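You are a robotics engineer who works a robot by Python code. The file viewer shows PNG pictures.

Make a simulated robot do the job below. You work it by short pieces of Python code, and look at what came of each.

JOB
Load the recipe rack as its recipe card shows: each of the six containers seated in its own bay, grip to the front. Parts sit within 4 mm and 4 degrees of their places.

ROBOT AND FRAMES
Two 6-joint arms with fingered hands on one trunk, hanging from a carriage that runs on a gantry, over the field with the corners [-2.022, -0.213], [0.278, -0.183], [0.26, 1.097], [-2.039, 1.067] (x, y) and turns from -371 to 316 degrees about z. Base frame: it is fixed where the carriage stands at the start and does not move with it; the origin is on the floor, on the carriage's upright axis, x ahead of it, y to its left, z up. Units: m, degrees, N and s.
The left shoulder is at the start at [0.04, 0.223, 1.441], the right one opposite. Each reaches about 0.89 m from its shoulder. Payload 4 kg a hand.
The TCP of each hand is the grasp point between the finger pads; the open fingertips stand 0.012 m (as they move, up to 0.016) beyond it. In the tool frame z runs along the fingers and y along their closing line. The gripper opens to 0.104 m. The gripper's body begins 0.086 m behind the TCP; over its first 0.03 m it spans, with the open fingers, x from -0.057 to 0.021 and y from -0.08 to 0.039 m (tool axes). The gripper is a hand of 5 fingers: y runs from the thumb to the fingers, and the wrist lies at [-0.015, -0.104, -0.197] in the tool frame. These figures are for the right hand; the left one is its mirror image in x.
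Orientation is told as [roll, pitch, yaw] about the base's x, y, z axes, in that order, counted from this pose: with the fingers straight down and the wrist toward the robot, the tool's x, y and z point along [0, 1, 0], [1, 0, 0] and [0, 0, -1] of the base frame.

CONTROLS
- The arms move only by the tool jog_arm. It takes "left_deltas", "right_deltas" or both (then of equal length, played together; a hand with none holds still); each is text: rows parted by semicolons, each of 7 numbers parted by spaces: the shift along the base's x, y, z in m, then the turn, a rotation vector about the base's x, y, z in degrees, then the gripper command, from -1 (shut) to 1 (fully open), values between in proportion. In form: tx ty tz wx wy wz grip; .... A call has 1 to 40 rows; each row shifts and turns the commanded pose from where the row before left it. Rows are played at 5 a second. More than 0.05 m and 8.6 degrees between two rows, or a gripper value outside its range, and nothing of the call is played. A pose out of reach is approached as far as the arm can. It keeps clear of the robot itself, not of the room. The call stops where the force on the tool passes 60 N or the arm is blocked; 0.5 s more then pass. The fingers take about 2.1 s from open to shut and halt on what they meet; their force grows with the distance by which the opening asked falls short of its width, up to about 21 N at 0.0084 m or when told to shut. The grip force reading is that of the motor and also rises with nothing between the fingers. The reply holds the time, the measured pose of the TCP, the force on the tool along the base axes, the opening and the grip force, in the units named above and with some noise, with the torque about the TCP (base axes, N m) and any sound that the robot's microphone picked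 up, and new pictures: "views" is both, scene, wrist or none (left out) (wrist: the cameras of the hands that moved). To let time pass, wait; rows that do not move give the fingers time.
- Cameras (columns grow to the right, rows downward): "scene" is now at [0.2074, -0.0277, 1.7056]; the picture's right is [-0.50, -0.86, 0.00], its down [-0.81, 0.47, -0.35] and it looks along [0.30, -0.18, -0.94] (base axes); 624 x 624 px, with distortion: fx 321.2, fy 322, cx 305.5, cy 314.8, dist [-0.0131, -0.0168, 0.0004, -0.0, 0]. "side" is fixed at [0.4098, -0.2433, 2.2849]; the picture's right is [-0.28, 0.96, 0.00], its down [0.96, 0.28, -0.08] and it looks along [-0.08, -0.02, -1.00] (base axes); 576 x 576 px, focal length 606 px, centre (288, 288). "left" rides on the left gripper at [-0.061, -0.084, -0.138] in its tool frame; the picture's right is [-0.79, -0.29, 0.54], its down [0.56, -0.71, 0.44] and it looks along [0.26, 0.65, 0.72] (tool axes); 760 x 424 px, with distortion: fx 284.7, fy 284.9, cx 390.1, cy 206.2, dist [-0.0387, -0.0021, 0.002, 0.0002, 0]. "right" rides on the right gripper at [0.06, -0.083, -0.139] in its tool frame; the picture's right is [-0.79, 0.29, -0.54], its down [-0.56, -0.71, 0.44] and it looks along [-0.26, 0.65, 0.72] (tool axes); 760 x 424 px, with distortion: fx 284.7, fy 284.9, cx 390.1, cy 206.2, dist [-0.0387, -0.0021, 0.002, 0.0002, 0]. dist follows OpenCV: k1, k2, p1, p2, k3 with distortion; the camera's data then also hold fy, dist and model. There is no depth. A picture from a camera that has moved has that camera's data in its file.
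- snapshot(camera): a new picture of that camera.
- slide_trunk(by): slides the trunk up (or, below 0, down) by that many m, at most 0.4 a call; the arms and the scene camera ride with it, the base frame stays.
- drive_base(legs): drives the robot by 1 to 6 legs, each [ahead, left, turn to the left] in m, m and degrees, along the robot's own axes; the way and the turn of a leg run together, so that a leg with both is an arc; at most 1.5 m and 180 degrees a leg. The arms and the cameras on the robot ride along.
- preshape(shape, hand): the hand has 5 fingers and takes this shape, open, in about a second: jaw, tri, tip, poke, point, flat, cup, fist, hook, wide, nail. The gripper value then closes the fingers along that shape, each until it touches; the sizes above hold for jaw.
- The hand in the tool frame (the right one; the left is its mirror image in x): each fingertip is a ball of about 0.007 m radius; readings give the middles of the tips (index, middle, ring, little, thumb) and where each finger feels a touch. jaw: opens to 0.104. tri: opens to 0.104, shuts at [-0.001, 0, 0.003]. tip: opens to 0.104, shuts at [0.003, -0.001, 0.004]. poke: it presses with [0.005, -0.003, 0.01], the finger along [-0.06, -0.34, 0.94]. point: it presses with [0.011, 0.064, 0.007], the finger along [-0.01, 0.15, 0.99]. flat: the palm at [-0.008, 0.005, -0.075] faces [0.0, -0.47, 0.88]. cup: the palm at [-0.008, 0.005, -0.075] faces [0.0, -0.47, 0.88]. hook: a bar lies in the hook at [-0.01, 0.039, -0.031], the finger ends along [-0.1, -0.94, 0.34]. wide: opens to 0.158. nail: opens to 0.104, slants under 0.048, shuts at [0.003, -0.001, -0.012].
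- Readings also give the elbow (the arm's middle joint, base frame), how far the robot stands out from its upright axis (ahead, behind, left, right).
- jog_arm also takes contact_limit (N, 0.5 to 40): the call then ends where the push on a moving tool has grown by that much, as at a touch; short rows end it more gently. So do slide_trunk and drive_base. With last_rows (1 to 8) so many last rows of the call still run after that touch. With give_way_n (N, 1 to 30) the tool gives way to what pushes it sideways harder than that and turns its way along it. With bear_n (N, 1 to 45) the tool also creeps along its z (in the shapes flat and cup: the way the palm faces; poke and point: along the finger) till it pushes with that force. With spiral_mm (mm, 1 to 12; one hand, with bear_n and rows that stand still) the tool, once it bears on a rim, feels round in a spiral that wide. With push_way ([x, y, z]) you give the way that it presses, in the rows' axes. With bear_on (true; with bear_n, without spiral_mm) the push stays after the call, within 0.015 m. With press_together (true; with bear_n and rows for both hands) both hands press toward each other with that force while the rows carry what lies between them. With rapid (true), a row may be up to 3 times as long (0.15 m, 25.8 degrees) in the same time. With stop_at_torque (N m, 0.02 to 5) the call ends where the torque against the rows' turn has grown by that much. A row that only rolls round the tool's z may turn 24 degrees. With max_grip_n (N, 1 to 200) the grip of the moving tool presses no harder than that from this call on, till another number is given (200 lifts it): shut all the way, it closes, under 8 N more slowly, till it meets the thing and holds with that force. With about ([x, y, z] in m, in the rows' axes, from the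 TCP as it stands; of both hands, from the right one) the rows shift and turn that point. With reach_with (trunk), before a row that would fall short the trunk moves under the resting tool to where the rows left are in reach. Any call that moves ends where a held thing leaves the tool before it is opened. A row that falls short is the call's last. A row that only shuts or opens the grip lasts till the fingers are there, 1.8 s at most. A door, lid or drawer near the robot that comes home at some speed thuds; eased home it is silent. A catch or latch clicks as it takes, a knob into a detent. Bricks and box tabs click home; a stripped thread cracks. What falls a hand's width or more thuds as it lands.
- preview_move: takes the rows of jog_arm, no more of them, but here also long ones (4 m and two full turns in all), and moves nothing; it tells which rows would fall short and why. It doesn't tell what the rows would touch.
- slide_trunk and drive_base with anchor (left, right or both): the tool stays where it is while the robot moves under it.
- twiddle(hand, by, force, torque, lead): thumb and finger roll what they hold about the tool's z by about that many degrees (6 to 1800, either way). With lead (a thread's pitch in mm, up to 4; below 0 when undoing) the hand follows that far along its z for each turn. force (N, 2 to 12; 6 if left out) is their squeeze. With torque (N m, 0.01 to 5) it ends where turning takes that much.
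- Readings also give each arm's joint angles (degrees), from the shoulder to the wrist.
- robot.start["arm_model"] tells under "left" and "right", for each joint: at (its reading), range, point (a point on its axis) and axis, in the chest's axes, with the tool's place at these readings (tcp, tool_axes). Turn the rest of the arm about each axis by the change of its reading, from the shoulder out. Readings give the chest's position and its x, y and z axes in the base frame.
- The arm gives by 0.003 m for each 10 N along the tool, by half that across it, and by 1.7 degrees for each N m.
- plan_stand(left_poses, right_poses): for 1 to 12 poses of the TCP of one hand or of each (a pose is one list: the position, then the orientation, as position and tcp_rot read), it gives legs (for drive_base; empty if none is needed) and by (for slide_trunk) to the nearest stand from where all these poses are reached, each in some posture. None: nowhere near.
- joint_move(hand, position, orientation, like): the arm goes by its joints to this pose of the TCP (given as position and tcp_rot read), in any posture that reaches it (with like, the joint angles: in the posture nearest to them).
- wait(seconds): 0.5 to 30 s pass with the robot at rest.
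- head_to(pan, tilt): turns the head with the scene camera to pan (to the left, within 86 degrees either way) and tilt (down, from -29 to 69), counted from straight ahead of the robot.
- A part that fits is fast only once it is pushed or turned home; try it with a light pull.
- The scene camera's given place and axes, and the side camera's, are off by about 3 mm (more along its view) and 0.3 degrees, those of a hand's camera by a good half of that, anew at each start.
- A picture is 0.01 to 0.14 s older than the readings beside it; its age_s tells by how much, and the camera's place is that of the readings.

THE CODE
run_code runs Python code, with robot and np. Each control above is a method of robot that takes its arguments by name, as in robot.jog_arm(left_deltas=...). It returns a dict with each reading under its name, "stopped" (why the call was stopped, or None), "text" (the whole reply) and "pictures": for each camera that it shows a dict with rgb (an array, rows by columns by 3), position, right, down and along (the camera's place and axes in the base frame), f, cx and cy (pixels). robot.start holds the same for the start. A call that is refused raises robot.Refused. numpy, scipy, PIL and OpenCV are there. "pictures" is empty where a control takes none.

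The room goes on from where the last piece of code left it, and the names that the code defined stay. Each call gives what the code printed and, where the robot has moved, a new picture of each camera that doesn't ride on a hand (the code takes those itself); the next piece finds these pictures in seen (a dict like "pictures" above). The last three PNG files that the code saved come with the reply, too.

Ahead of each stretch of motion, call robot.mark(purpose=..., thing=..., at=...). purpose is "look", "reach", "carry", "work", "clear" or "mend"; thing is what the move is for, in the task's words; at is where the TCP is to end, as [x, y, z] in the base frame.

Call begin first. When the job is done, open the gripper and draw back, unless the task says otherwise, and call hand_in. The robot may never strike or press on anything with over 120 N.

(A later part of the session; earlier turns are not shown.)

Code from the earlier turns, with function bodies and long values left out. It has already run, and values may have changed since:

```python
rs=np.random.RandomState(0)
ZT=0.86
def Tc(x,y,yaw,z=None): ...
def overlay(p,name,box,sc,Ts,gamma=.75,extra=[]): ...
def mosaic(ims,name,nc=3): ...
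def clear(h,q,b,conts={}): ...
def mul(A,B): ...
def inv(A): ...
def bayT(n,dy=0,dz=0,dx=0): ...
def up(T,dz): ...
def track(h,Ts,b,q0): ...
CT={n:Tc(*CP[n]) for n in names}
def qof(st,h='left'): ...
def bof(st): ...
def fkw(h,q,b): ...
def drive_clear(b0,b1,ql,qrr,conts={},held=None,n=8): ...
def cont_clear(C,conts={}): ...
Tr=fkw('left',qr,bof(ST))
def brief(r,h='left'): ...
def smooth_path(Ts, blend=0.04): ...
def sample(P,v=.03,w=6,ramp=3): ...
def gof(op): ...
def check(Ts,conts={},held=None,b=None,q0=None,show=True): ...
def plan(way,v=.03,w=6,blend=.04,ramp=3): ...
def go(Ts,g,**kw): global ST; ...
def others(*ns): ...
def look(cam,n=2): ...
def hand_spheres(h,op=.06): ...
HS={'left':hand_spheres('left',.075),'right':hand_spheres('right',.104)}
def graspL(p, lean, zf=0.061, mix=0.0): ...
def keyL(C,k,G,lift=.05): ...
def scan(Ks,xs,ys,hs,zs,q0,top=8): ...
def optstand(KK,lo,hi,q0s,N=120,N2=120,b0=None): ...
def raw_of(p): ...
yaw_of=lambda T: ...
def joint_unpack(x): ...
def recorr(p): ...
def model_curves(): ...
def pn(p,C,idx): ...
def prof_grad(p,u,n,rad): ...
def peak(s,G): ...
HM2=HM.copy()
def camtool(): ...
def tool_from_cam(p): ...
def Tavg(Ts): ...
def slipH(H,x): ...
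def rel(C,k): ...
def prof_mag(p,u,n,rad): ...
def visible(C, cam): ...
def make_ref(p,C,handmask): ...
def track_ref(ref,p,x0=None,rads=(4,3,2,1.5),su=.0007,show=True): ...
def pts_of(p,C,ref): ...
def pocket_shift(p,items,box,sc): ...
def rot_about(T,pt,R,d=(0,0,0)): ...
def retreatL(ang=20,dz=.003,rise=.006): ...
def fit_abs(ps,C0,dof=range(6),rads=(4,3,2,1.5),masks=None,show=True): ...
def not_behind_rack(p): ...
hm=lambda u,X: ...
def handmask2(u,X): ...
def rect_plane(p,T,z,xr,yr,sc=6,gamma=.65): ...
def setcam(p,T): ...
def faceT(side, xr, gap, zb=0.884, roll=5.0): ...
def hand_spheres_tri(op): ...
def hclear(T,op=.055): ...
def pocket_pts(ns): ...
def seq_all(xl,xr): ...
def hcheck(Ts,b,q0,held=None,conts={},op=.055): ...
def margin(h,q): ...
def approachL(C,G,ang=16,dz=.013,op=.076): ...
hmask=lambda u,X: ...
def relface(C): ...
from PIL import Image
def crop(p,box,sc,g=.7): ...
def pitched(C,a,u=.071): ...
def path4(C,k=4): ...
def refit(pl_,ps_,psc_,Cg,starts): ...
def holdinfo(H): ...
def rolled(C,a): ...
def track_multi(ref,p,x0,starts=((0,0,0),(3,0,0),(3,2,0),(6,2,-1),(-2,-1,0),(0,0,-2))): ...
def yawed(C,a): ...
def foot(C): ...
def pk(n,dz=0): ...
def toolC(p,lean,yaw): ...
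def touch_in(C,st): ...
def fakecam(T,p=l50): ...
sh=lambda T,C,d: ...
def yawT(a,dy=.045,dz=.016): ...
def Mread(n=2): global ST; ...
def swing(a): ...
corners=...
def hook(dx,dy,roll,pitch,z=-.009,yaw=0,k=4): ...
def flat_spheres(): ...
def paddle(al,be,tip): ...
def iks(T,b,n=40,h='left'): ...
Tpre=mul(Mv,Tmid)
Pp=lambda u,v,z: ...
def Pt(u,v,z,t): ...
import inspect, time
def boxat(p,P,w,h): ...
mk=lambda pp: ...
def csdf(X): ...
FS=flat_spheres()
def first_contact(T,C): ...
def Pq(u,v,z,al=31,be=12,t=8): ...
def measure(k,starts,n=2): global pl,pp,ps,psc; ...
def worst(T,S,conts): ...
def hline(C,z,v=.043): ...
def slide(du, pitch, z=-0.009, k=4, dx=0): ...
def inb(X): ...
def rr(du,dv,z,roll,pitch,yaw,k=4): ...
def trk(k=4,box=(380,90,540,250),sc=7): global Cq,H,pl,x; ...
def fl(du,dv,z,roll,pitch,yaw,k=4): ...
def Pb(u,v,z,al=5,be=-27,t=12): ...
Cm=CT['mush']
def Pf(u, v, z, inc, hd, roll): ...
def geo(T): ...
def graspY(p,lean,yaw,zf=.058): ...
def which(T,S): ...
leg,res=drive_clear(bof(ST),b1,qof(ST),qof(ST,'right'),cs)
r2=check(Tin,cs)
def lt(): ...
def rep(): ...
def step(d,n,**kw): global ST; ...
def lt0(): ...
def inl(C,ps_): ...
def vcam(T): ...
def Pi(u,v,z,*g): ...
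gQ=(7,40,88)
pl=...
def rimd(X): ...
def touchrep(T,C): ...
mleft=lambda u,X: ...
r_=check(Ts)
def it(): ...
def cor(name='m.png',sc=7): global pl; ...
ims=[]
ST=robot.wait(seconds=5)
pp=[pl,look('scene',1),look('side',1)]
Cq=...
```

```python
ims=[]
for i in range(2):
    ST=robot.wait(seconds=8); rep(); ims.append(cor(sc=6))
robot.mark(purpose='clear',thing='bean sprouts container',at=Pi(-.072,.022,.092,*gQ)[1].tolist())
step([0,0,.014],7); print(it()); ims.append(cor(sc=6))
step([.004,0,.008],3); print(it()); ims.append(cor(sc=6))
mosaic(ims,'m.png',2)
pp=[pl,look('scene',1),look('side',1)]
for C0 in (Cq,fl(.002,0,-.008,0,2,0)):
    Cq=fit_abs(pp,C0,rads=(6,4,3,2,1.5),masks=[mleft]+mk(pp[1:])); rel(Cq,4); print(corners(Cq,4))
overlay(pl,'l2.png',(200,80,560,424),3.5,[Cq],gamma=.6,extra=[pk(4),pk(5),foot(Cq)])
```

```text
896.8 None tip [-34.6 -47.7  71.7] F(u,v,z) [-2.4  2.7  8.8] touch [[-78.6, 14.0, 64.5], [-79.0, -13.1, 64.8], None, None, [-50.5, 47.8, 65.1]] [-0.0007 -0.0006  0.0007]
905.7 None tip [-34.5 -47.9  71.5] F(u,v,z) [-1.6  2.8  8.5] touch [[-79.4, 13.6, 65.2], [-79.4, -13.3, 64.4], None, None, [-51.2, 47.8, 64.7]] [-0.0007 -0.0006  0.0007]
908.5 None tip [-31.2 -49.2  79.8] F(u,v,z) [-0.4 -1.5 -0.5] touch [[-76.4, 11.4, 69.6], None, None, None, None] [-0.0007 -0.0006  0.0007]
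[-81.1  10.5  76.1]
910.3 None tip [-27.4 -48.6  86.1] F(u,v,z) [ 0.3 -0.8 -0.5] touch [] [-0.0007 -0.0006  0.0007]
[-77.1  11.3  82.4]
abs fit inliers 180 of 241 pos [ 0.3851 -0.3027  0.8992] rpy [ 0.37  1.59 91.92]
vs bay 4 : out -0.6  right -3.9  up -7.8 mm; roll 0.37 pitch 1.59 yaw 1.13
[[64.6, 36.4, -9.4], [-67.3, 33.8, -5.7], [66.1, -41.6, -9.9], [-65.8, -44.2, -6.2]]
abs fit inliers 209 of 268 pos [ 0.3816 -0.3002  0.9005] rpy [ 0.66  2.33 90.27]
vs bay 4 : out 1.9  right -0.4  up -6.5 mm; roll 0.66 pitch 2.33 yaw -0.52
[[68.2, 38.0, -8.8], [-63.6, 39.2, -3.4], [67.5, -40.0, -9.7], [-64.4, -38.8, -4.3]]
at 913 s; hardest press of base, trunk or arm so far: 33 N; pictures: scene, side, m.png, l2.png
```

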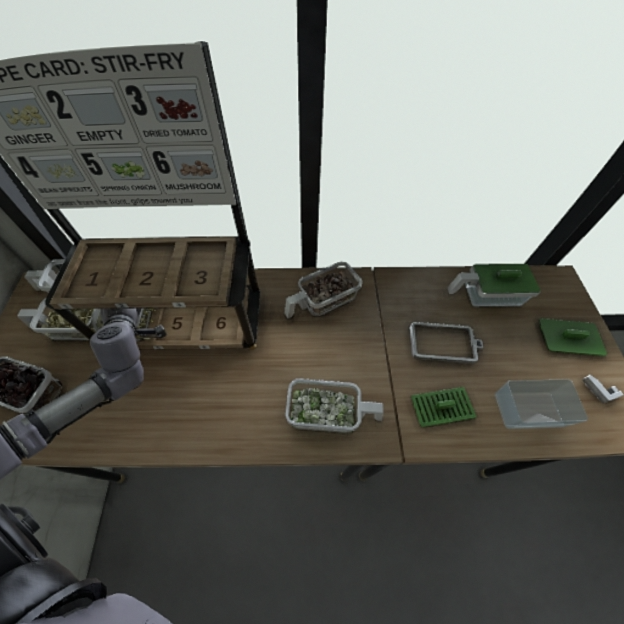

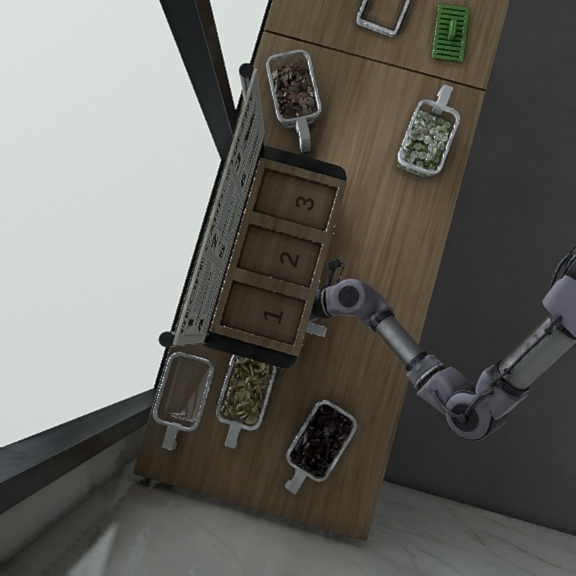

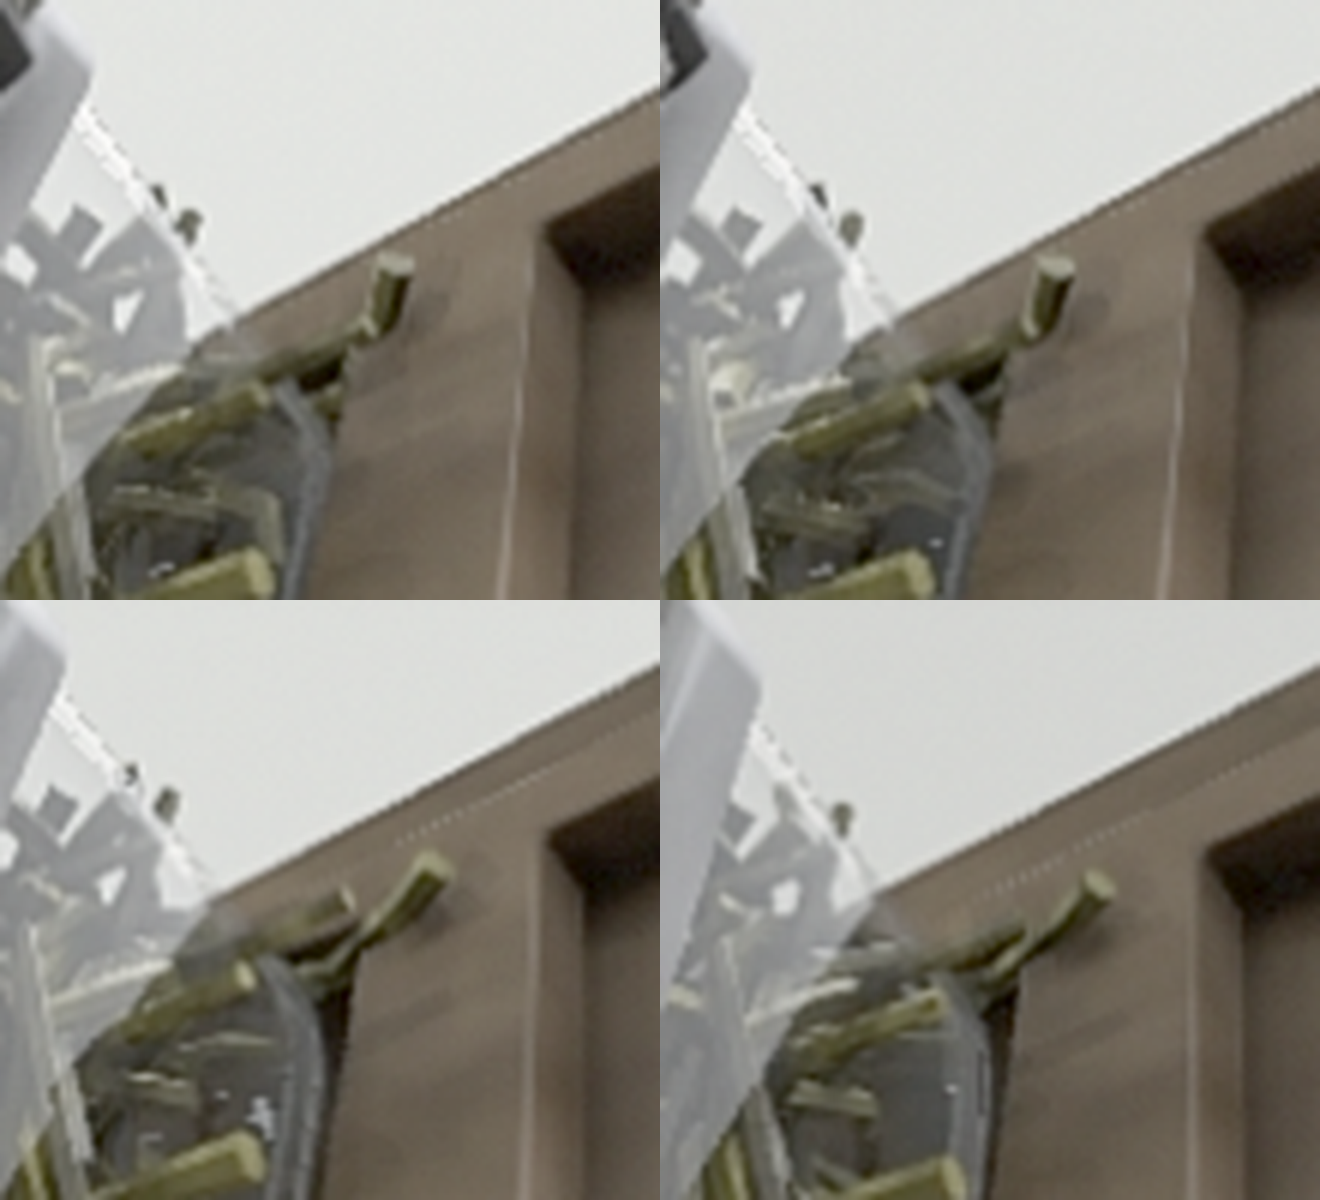

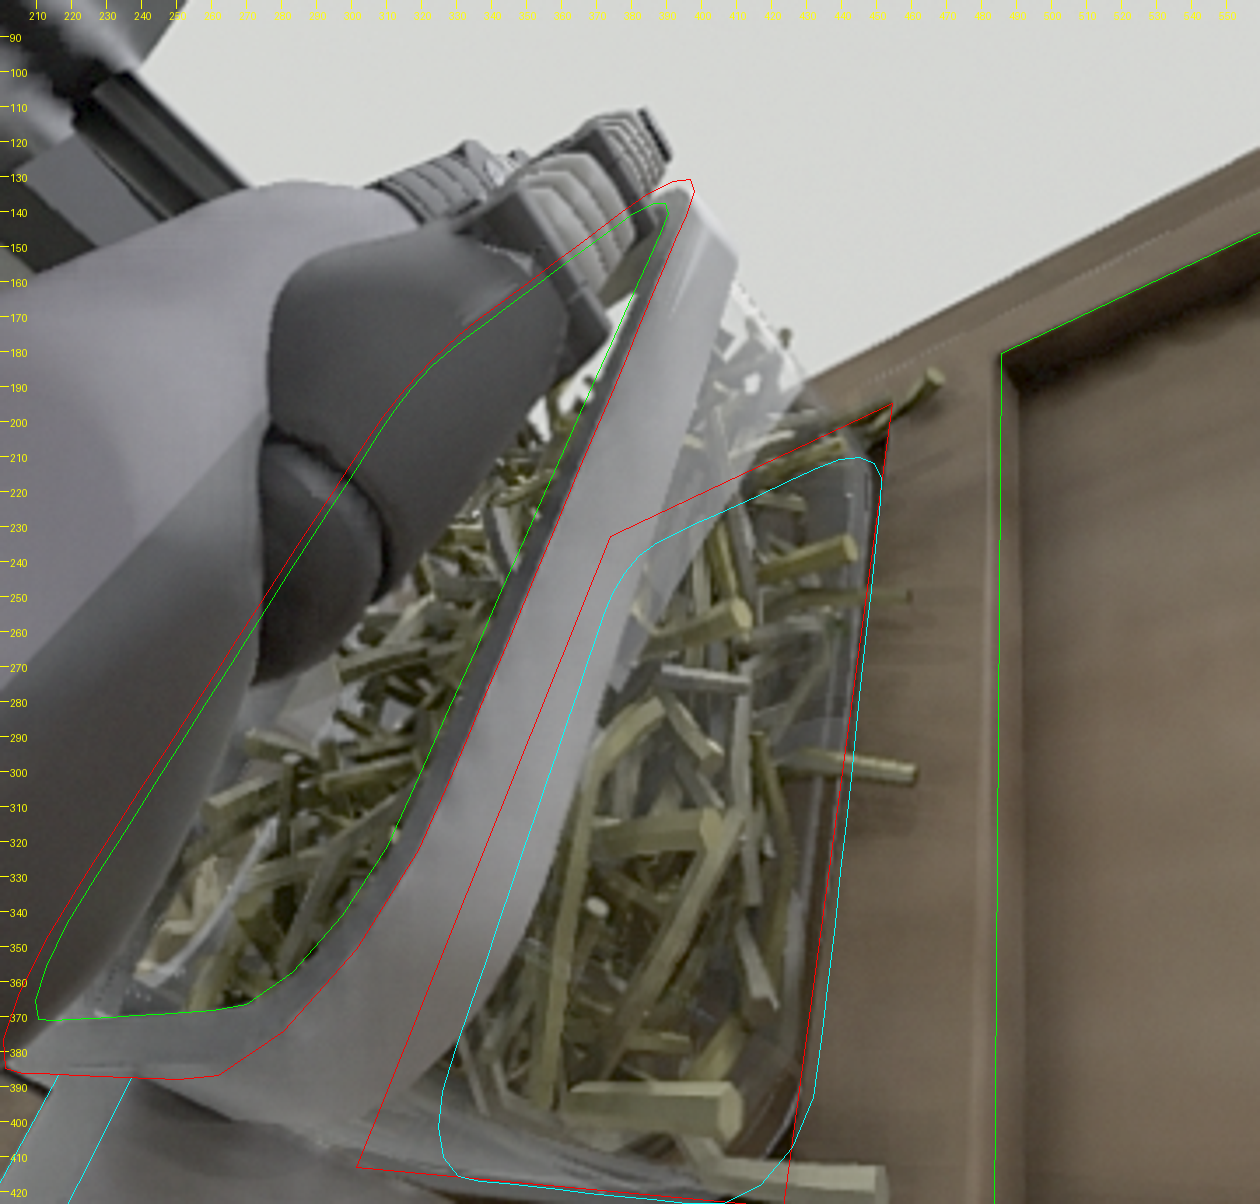

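```python
def multi(k,starts,mleft=None,n=2,show=1):
    global pl,pp
    pl=look('left',n); pp=[pl,look('scene',n),look('side',n)]; ms=mk(pp)
    if mleft is not None: m0=ms[0]; ms[0]=lambda u,X:mleft(u,X)&m0(u,X)
    out=[]
    for C0 in starts:
        C=fit_abs(pp,C0,rads=(5,4,3,2,1.5),masks=ms,show=False); out.append((inl(C,pp),C))
    out.sort(key=lambda o:-o[0])
    for s_,C in out[:show]: print(s_,end=' '); rel(C,k); print('   ',corners(C,k))
    return out[0][1]
ims=[]
for i in range(3):
    ST=robot.wait(seconds=10); print(ST['t'])
    Cq=multi(4,[fl(du,dv,-.009,0,p_,0) for du in (0,.003) for dv in (-.002,0) for p_ in (1,2.5)],mleft,1,2); ims.append(cor(sc=6))
mosaic(ims,'m.png',2); overlay(pl,'l2.png',(200,80,560,424),3.5,[Cq],gamma=.6,extra=[pk(4),pk(5),foot(Cq)])
```

```text
927.2
212 vs bay 4 : out -0.4  right -0.5  up -8.0 mm; roll 0.37 pitch 1.17 yaw 0.30
    [[65.4, 38.8, -9.1], [-66.6, 38.1, -6.4], [65.8, -39.2, -9.6], [-66.2, -39.9, -6.9]]
211 vs bay 4 : out -0.4  right -0.5  up -8.0 mm; roll 0.36 pitch 1.19 yaw 0.28
    [[65.4, 38.8, -9.1], [-66.6, 38.2, -6.4], [65.7, -39.2, -9.6], [-66.2, -39.8, -6.9]]
943.4
222 vs bay 4 : out 4.9  right 1.4  up -8.9 mm; roll 0.93 pitch 0.18 yaw -0.39
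    [[71.1, 40.0, -8.5], [-60.9, 40.9, -8.0], [70.6, -38.0, -9.7], [-61.4, -37.1, -9.3]]
221 vs bay 4 : out 4.9  right 1.4  up -8.9 mm; roll 0.93 pitch 0.18 yaw -0.39
    [[71.1, 40.0, -8.5], [-60.8, 40.9, -8.0], [70.6, -38.0, -9.7], [-61.4, -37.1, -9.3]]
953.4
222 vs bay 4 : out -0.5  right 1.4  up -8.7 mm; roll 0.56 pitch 0.39 yaw -0.34
    [[65.7, 40.0, -8.8], [-66.3, 40.8, -7.9], [65.3, -38.0, -9.6], [-66.7, -37.2, -8.7]]
222 vs bay 4 : out -0.6  right 1.6  up -8.6 mm; roll 0.55 pitch 0.43 yaw -0.43
    [[65.7, 40.1, -8.8], [-66.3, 41.0, -7.8], [65.1, -37.9, -9.5], [-66.8, -36.9, -8.5]]
at 953 s; hardest press of base, trunk or arm so far: 33 N; pictures: scene, side, m.png, l2.png
```

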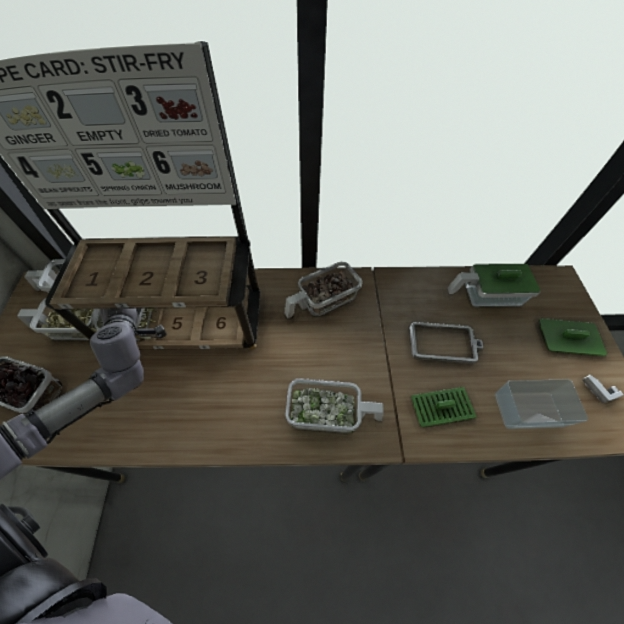

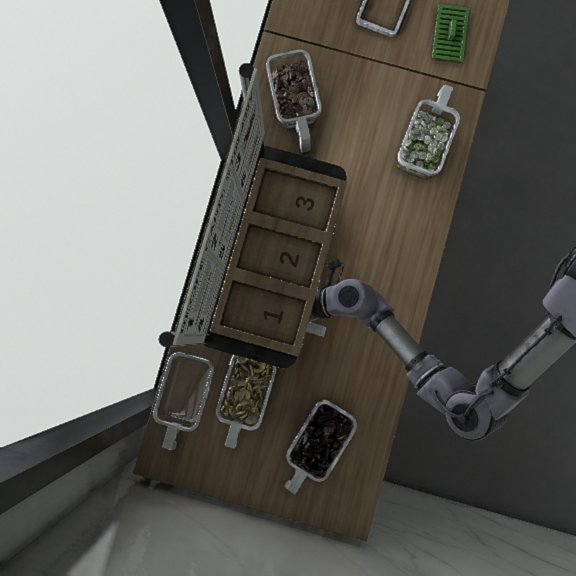

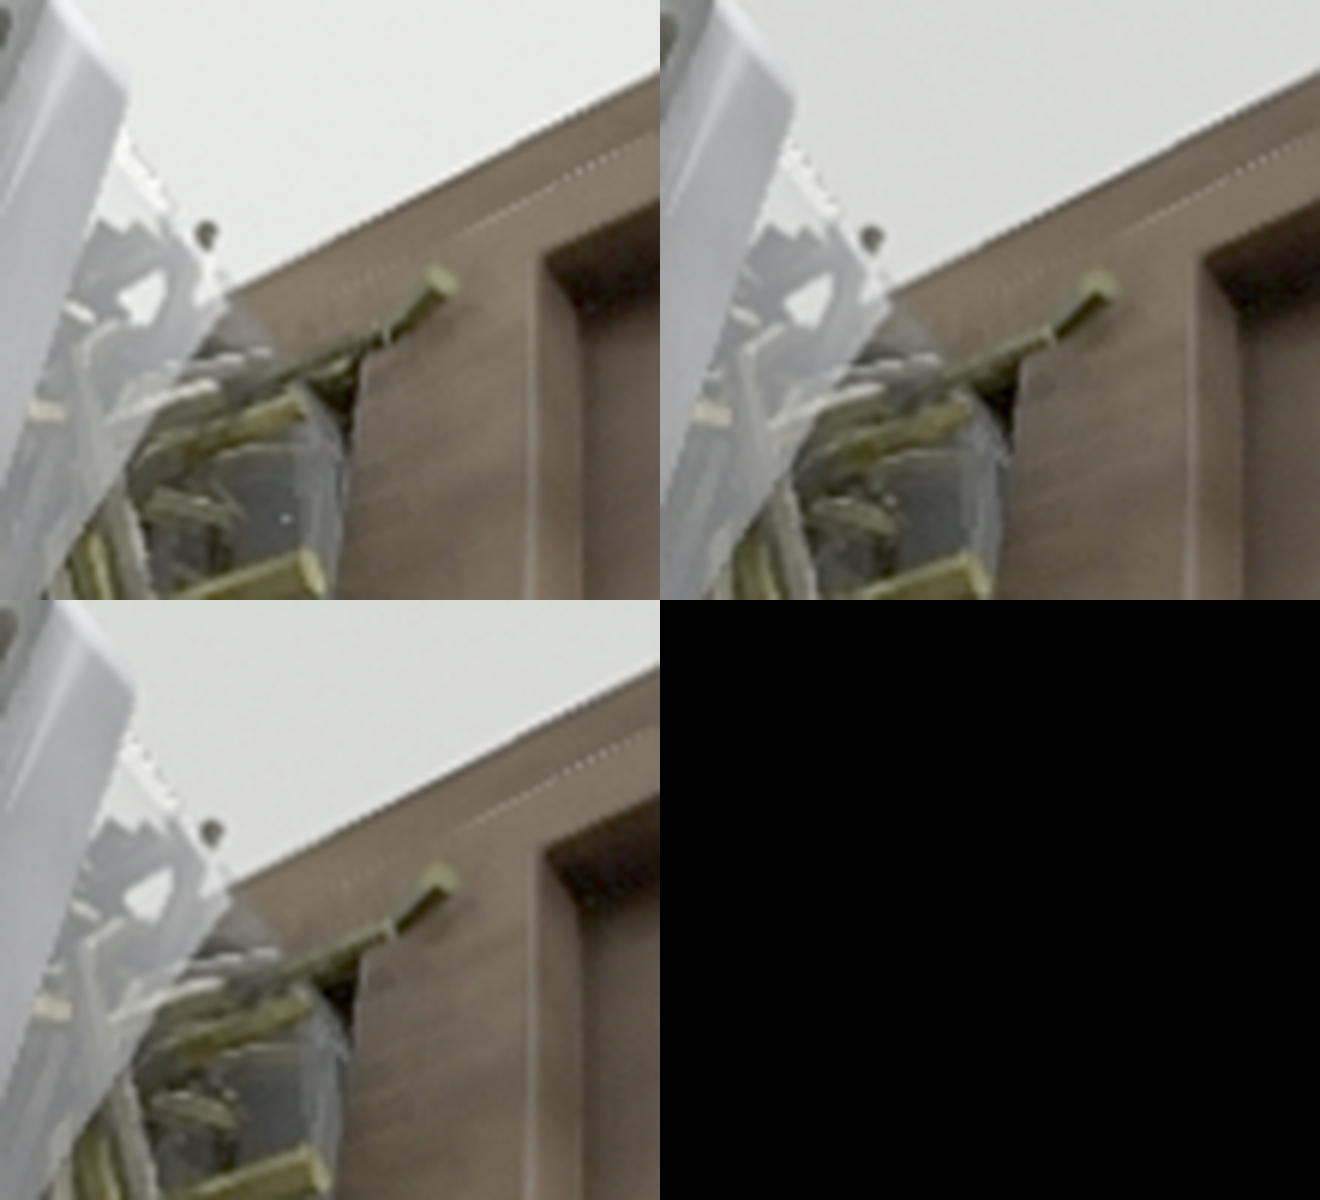

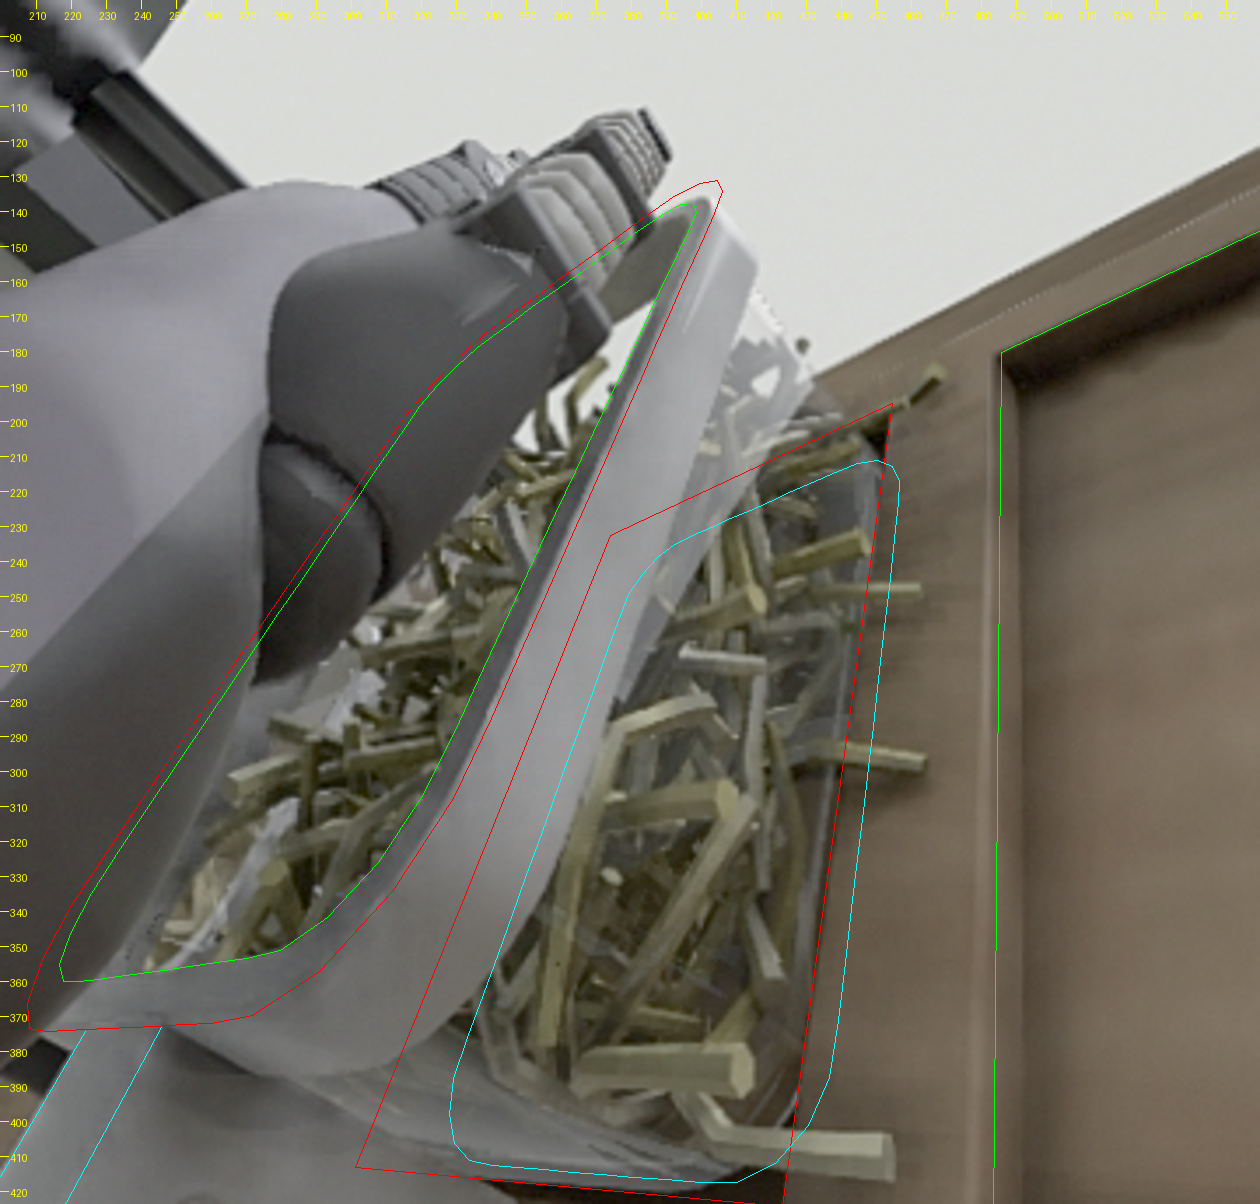

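```python
C4=bayT(4,0,-.009); CT['sprouts']=C4
HS['left']=hand_spheres_tri(.055); S5=HS['left']; cs=others('mush'); GM=graspY(21,32,13); print(cs.keys())
def cpath(Cs,v=.03,w=6,blend=.04,H=None):
    return sample(smooth_path([mul(C,H) for C in Cs],blend),v,w,2)
def score(b,Cs,H,q0,cs,extra=[],skip0=1,skip1=1):
    Ts=cpath(Cs,.04,8,.04,H)
    qs=track('left',extra+Ts,b,q0)
    if qs is None: return -100,None,None
    m=min(margin('left',q) for q in qs); res={}
    for T,q in list(zip(extra+Ts,qs))[len(extra)+skip0:]:
        for k,v in clear('left',q,b,cs).items(): res[k]=min(res.get(k,9),v)
        for k,v in cont_clear(mul(T,inv(H)),cs).items():
            if k!='table': res['c:'+k]=min(res.get('c:'+k,9),v)
    c=min(res.values()); return min(m,28)+min(c,.02)*1000,qs,res
def mpath(w):
    return [Tc(Cm[1][0],Cm[1][1],29,ZT+.012),Tc(w[0],w[1],w[2],ZT+w[3]),Tc(w[4],w[5],w[6],ZT+w[7]),pitched(bayT(6,w[8],.03),2),pitched(bayT(6,.11,.022),2)]
Tg=mul(Cm,GM); ends=[mul(bayT(6,0,.013),GM),mul(bayT(6,0,-.009),GM),approachL(bayT(6,0,-.009),GM,ang=22)[0]]
w=np.array([-.13,-.29,50,.07,.01,-.14,72,.09,.17]); b=np.array([-.2,.47,-104,1.351]); best=(-999,)
t0=time.time(); it_=0
while time.time()-t0<90:
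    it_+=1; w2=w+rs.randn(9)*[.01,.015,3,.008,.015,.012,3,.006,.008]*(it_>1)*(rs.rand(9)<.5); b2=b+rs.randn(4)*[.02,.02,3,0]*(it_>1)*(rs.rand()<.5)
    s_,qs,res=score(b2,mpath(w2),GM,np.array([35,10,60,30,-35,-55.]),cs,extra=[up(Tg,.06),Tg],skip0=2)
    if qs is None: continue
    q3=track('left',ends,b2,qs[-1])
    if q3 is None: continue
    s_=s_+min(0,min(margin('left',q) for q in q3)-28)
    if s_>best[0]: best=(s_,qs,res,q3); w,b=w2,b2
print(it_,best[0],b,w); print(best[1].round()[::2]); print(best[3].round()); print({k:round(v,3) for k,v in best[2].items() if v<.06}); wM,bM=w,b
```

```text
dict_keys(['sprouts', 'onion', 'tomato', 'ginger', 'empty'])
592 41.16780133394241 [  -0.3227    0.4831 -103.9812    1.351 ] [-0.169  -0.3671 51.4204  0.0736  0.0083 -0.1109 91.8039  0.0981  0.1885]
[[ 38.  22.  56.  47. -36. -66.]
 [ 37.  20.  52.  46. -29. -67.]
 [ 28.  13.  69.   4. -32. -25.]
 [ 19.   8.  85. -21. -44.  -2.]
 [  9.   7.  97. -32. -53.   9.]
 [  1.   7. 108. -40. -61.  16.]
 [ -7.   6. 116. -46. -70.  23.]
 [-16.  22. 119. -40. -74.  37.]
 [-25.  42. 114. -30. -70.  57.]
 [-13.  38. 102. -29. -64.  50.]]
[[ 15.  28.  74. -31. -53.  36.]
 [ 15.  27.  70. -34. -50.  39.]
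 [ -3.  32.  82. -56. -47.  78.]]
{'onion': 0.037, 'c:rack': 0.018, 'c:onion': 0.019}
at 953 s; hardest press of base, trunk or arm so far: 33 N; pictures: none, as the robot has not moved
```

```python
cs=dict(others('sprouts'),me=C4); HS['left']=FS; b0=bof(ST)
Pout=Pi(.15,.075,.115,14,22,95)
Tw=plan([Pi(-.06,.018,.090,9,35,92),Pi(.06,.055,.10,9,30,92),Pout],v=.03,w=5,blend=.03,ramp=2); r_=check(Tw,cs); print([worst(T,FS,cs) for T in Tw]); qo=r_[0][-1]
print('tri at out',worst(Pout,hand_spheres_tri(.104),cs))
HS['left']=hand_spheres_tri(.104); leg,res=drive_clear(b0,bM,qo,qof(ST,'right'),cs); print(leg,{k:v for k,v in res.items() if v<.12})
Pa=fkw('left',qo,bM); print(Pa[1])
Tg=mul(Cm,GM); Tpre=up(Tg,.075); Wm=mul(Tc(-.115,-.19,58,ZT+.11),GM)
Tr=sample(smooth_path([Pa,Wm,Tpre],.08),.035,7,3); HS['left']=hand_spheres_tri(.09); r2=check(Tr,cs,b=bM,q0=qo); print(r2[0].round()[::2])
```

```text
IK FAIL
[{'rack': 0.015, 'me': 0.004}, {'rack': 0.017, 'me': 0.009}, {'rack': 0.025, 'me': 0.017}, {'rack': 0.031, 'me': 0.024}, {'rack': 0.038, 'me': 0.026}, {'rack': 0.046, 'me': 0.028}, {'rack': 0.048, 'me': 0.032}, {'rack': 0.049, 'me': 0.038}, {'me': 0.043}, {'me': 0.047}, {}]
Traceback (most recent call last):
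  File "code213", line 3, in <module>
    Tw=plan([Pi(-.06,.018,.090,9,35,92),Pi(.06,.055,.10,9,30,92),Pout],v=.03,w=5,blend=.03,ramp=2); r_=check(Tw,cs); print([worst(T,FS,cs) for T in Tw]); qo=r_[0][-1]
                                                                                                                                                             ~~^^^
TypeError: 'NoneType' object is not subscriptable
at 953 s; hardest press of base, trunk or arm so far: 33 N; pictures: none, as the robot has not moved
```

```python
HS['left']=FS; q0=qof(ST)
for P in ((.11,.14,.10,14,25,92),(.11,.17,.10,14,25,92),(.11,.17,.10,18,15,92),(.12,.2,.10,20,10,90),(.10,.12,.09,20,20,92),(.11,.2,.09,24,18,88)):
    Pout=Pi(*P); Tw=plan([Pi(-.06,.022,.090,9,35,92),Pi(.04,.09,.095,11,30,92),Pout],v=.03,w=5,blend=.03,ramp=2); print(P,end=' '); r_=check(Tw,cs); print('    tri',worst(Pout,hand_spheres_tri(.104),cs))
```

```text
(0.11, 0.14, 0.1, 14, 25, 92) rows 10 margin 14 maxstep 4.8 end [-44.  26. 130. -38. -61.  79.] {'rack': 0.015, 'ginger': 0.071, 'me': 0.005}
    tri {}
(0.11, 0.17, 0.1, 14, 25, 92) rows 11 margin 14 maxstep 7.4 end [-38.  14. 130. -40. -60.  66.] {'rack': 0.015, 'ginger': 0.071, 'me': 0.004}
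    tri {}
(0.11, 0.17, 0.1, 18, 15, 92) rows 11 margin 10 maxstep 4.6 end [-49.  37. 134. -30. -58.  80.] {'rack': 0.015, 'ginger': 0.07, 'me': 0.004}
    tri {}
(0.12, 0.2, 0.1, 20, 10, 90) rows 11 margin 8 maxstep 5.9 end [-47.  32. 136. -26. -55.  70.] {'rack': 0.015, 'ginger': 0.071, 'me': 0.005}
    tri {}
(0.1, 0.12, 0.09, 20, 20, 92) IK FAIL
    tri {}
(0.11, 0.2, 0.09, 24, 18, 88) rows 12 margin 8 maxstep 7.9 end [-37.  18. 136. -23. -65.  59.] {'rack': 0.015, 'ginger': 0.071, 'me': 0.004}
    tri {}
at 953 s; hardest press of base, trunk or arm so far: 33 N; pictures: none, as the robot has not moved
```

```python
HS['left']=FS; Pout=Pi(.11,.165,.105,13,27,92)
Tw=plan([Pi(-.066,.020,.091,9,35,92),Pi(.04,.09,.098,11,30,92),Pout],v=.03,w=5,blend=.02,ramp=2); r_=check(Tw,cs); qo=r_[0][-1]
HS['left']=hand_spheres_tri(.104); leg,res=drive_clear(b0,bM,qo,qof(ST,'right'),cs); print(leg,{k:v for k,v in res.items() if v<.12})
Pa=fkw('left',qo,bM); print(Pa[1])
Tg=mul(Cm,GM); Tpre=up(Tg,.07); Wm=mul(Tc(-.115,-.22,55,ZT+.11),GM)
Tr=sample(smooth_path([Pa,Wm,Tpre],.08),.035,7,3); HS['left']=hand_spheres_tri(.09); r2=check(Tr,cs,b=bM,q0=qo); print(r2[0].round()[::2])
```

```text
rows 11 margin 14 maxstep 8.0 end [-37.  13. 130. -42. -61.  66.] {'rack': 0.013, 'ginger': 0.072, 'me': 0.006}
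[0.0010099407331516197, -0.3525085953332871, 15.818762523829406] {'l:rack': 0.07, 'l:table': 0.059, 'l:onion': 0.077, 'l:me': 0.103, 'xmax': np.float64(0.004)}
[0.0018 0.0909 0.9535]
rows 17 margin 14 maxstep 11.5 end [ 38.  22.  58.  46. -37. -64.] {'rack': 0.007, 'table': 0.077, 'onion': 0.03, 'mush': 0.019}
[[-36.  13. 130. -41. -61.  64.]
 [-30.  13. 128. -38. -60.  53.]
 [-20.  14. 124. -32. -57.  35.]
 [-10.  15. 120. -23. -55.  18.]
 [ -0.  17. 112. -12. -52.   2.]
 [  9.  20. 101.   1. -46. -13.]
 [ 19.  21.  86.  18. -40. -30.]
 [ 31.  22.  69.  36. -37. -51.]
 [ 38.  22.  58.  46. -37. -64.]]
at 953 s; hardest press of base, trunk or arm so far: 33 N; pictures: none, as the robot has not moved
```

```python
robot.mark(purpose='clear',thing='bean sprouts container',at=Pout[1].tolist())
r=go(Tw,1)
Cq=multi(4,[fl(du,dv,-.009,0,p_,0) for du in (0,.003) for dv in (-.001,.001) for p_ in (0,2)],mleft,1,3)
overlay(pl,'l2.png',(60,40,460,340),3.5,[Cq],gamma=.6,extra=[pk(4),pk(5),foot(Cq)])
robot.mark(purpose='reach',thing='mushroom container',at=Tg[1].tolist())
ST=robot.preshape(shape='tri',hand='left')
leg,res=drive_clear(bof(ST),bM,qof(ST),qof(ST,'right'),cs)
ST=robot.drive_base(legs=[leg]); brief(ST)
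psc=look('scene',2); ps=look('side',2); pl=look('left',1)
Cm2=fit_abs([psc,ps],Cm,dof=[0,1,5],rads=(3,2,1.5)); print(Cm2[1]-Cm[1])
Co=fit_abs([psc,ps],CT['onion'],dof=[0,1,5],rads=(3,2,1.5)); print(Co[1]-CT['onion'][1])
Image.fromarray(pl['rgb']).save('l.png')
```

```text
t 956.1 stopped: None | pos [0.2104, -0.1133, 0.9546] rot [1.1, -22.1, -75.1] F [0.5, 0.4, 0.1] M [-0.01, 0.02, 0.03] open 0.0961 0.0 q [-37.3, 12.7, 0.0, 130.7, -42.1, -61.3, 65.8] base [0.007, 0.3525, -119.8] 1.3506
    left joints allow a turn about the tool's z of: [40.0, -80.0]
   err mm [ 1.4 -0.5  1.5] deg [-0.11 -0.4   0.06]
286 vs bay 4 : out -0.1  right -1.0  up -9.2 mm; roll 0.20 pitch -0.61 yaw 0.62
    [[65.5, 38.7, -8.3], [-66.5, 37.3, -9.7], [66.3, -39.3, -8.6], [-65.6, -40.7, -10.0]]
286 vs bay 4 : out -0.1  right -1.0  up -9.2 mm; roll 0.20 pitch -0.61 yaw 0.62
    [[65.5, 38.7, -8.3], [-66.5, 37.3, -9.7], [66.3, -39.3, -8.6], [-65.6, -40.7, -10.0]]
285 vs bay 4 : out -0.1  right -1.0  up -9.2 mm; roll 0.20 pitch -0.62 yaw 0.62
    [[65.5, 38.7, -8.3], [-66.5, 37.3, -9.8], [66.4, -39.3, -8.6], [-65.6, -40.7, -10.0]]
t 959.5 stopped: None | pos [0.0002, 0.0908, 0.9539] rot [1.0, -21.9, -59.7] F [-0.3, -0.7, -0.4] M [-0.02, 0.0, 0.0] open 0.1034 0.1 q [-37.4, 12.8, 0.0, 130.7, -42.0, -61.3, 66.0] base [-0.323, 0.4807, -104.5] 1.3503
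abs fit inliers 512 of 676 pos [-0.1423 -0.3937  0.8598] rpy [ 0.    0.   28.79]
[ 0.0007 -0.0009  0.    ]
abs fit inliers 522 of 631 pos [-0.1161 -0.0622  0.8598] rpy [  0.     0.   174.87]
[ 0.0003 -0.001   0.    ]
at 959 s; hardest press of base, trunk or arm so far: 33 N; pictures: scene, side, l2.png, l.png
```

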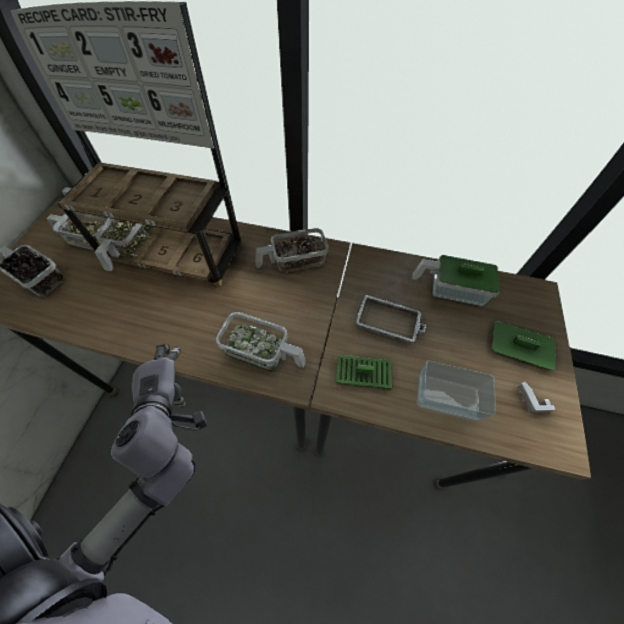

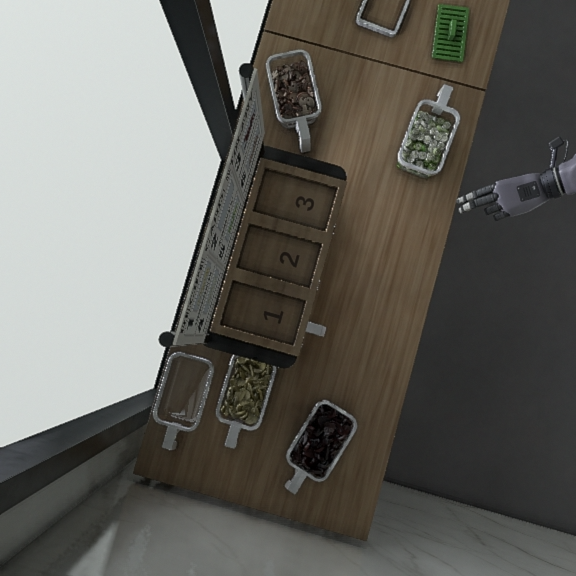

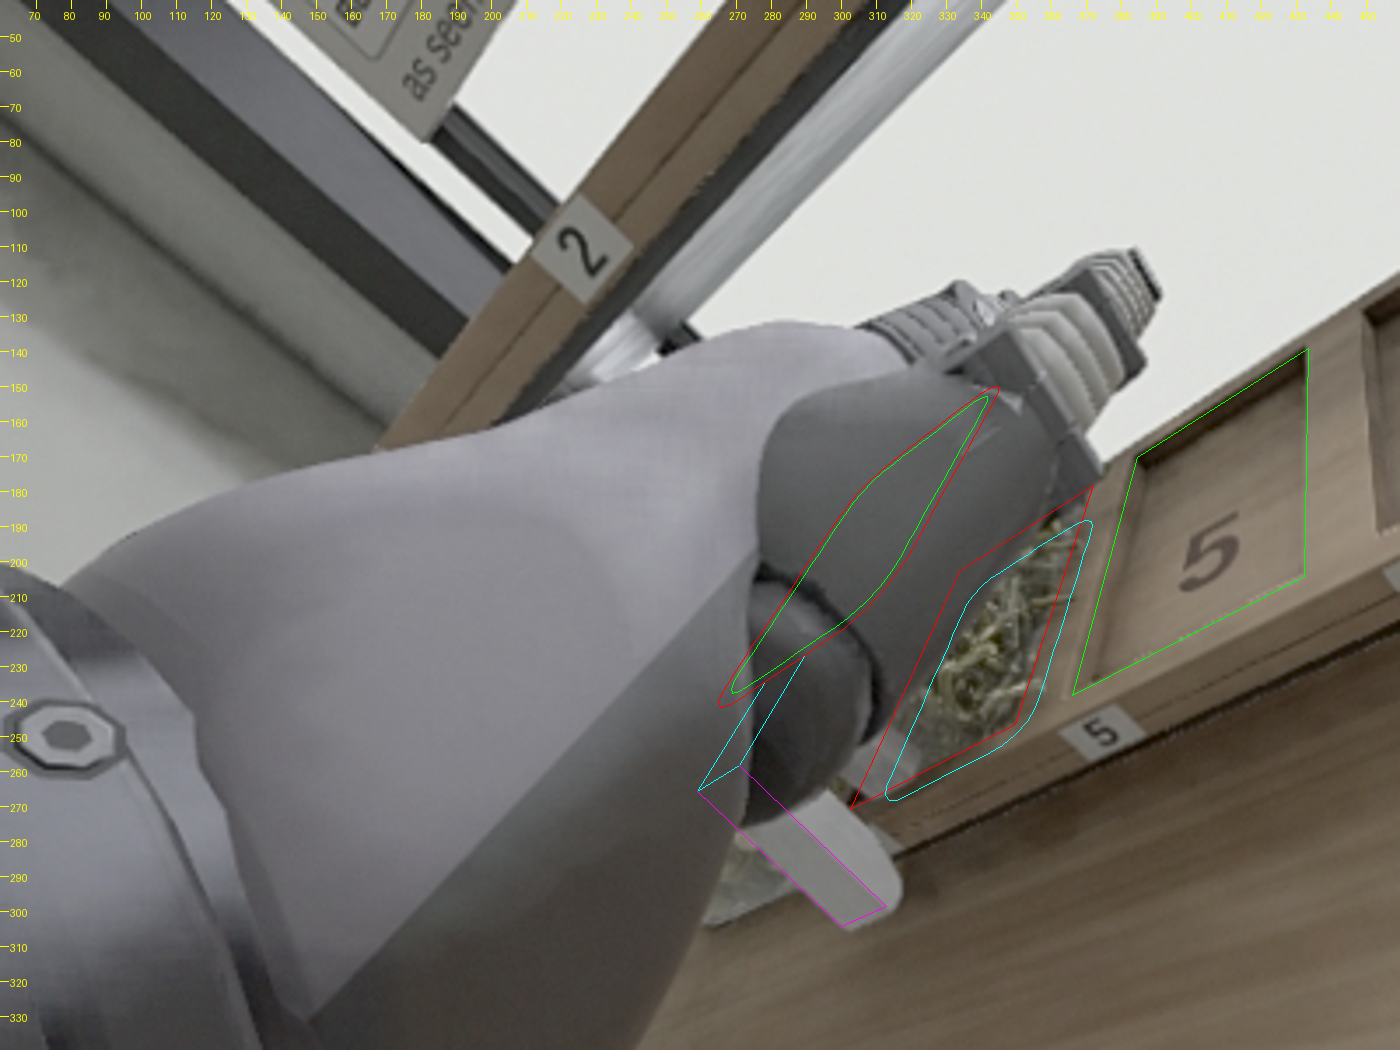

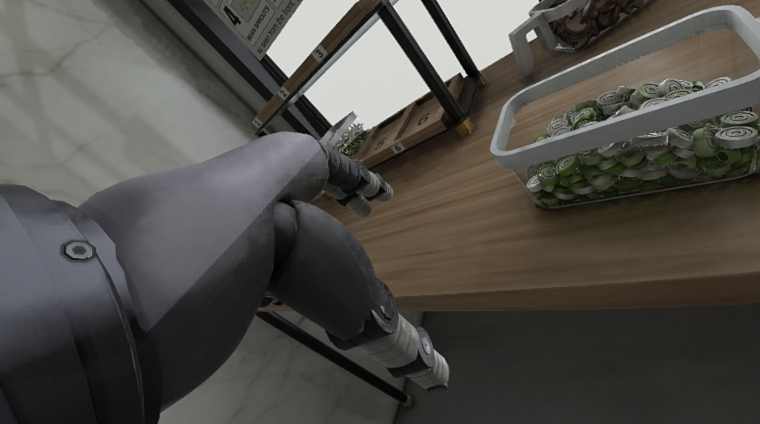

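```python
Tg=mul(Cm,GM); Tpre=sh(Tg,Cm,[0,.012,.072]); Wm=mul(Tc(-.125,-.22,55,ZT+.11),GM)
Tr=plan([Wm,Tpre],v=.035,w=6.5,blend=.08); HS['left']=hand_spheres_tri(.09); r2=check(Tr,cs)
if r2 and min(r2[1].values())>.008:
    r=go(Tr,np.linspace(1,gof(.085),len(Tr)))
    pl=look('left',2); psc=look('scene',1); ps=look('side',1)
    mh=lambda u,X:HM2[np.clip(u[:,1].round().astype(int),0,423),np.clip(u[:,0].round().astype(int),0,759)]==0
    Cm2=fit_abs([pl],Cm,dof=[0,1,5],rads=(6,4,3,2,1.5),masks=[mh]); print(Cm2[1]-Cm[1])
    Cm3=fit_abs([pl],Cm2,rads=(3,2,1.5),masks=[mh]); print(Cm3[1]-Cm[1])
    overlay(pl,'l2.png',(260,0,760,424),3,[Cm2],gamma=.7,extra=[foot(Cm2)])
```

```text
rows 17 margin 14 maxstep 11.2 end [ 34.  23.  64.  43. -38. -59.] {'rack': 0.019, 'table': 0.077, 'onion': 0.031, 'mush': 0.021}
t 963.3 stopped: None | pos [-0.0525, -0.3365, 0.9803] rot [32.0, -21.0, -138.0] F [0.7, 0.0, 0.8] M [0.02, -0.01, 0.02] open 0.0842 0.1 q [34.4, 22.8, 0.0, 63.9, 43.0, -37.8, -59.1] base [-0.3235, 0.4809, -104.5] 1.3503
    left joints allow a turn about the tool's z of: [50.0, -30.0]
   err mm [-0.1 -1.1  1.5] deg [-0.   -0.   -0.01]
abs fit inliers 139 of 174 pos [-0.143  -0.3925  0.8598] rpy [ 0.    0.   28.46]
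[0.     0.0003 0.    ]
abs fit inliers 147 of 174 pos [-0.142  -0.3912  0.8599] rpy [-0.18 -0.54 28.99]
[0.0011 0.0016 0.0001]
at 963 s; hardest press of base, trunk or arm so far: 33 N; pictures: scene, side, l2.png
```

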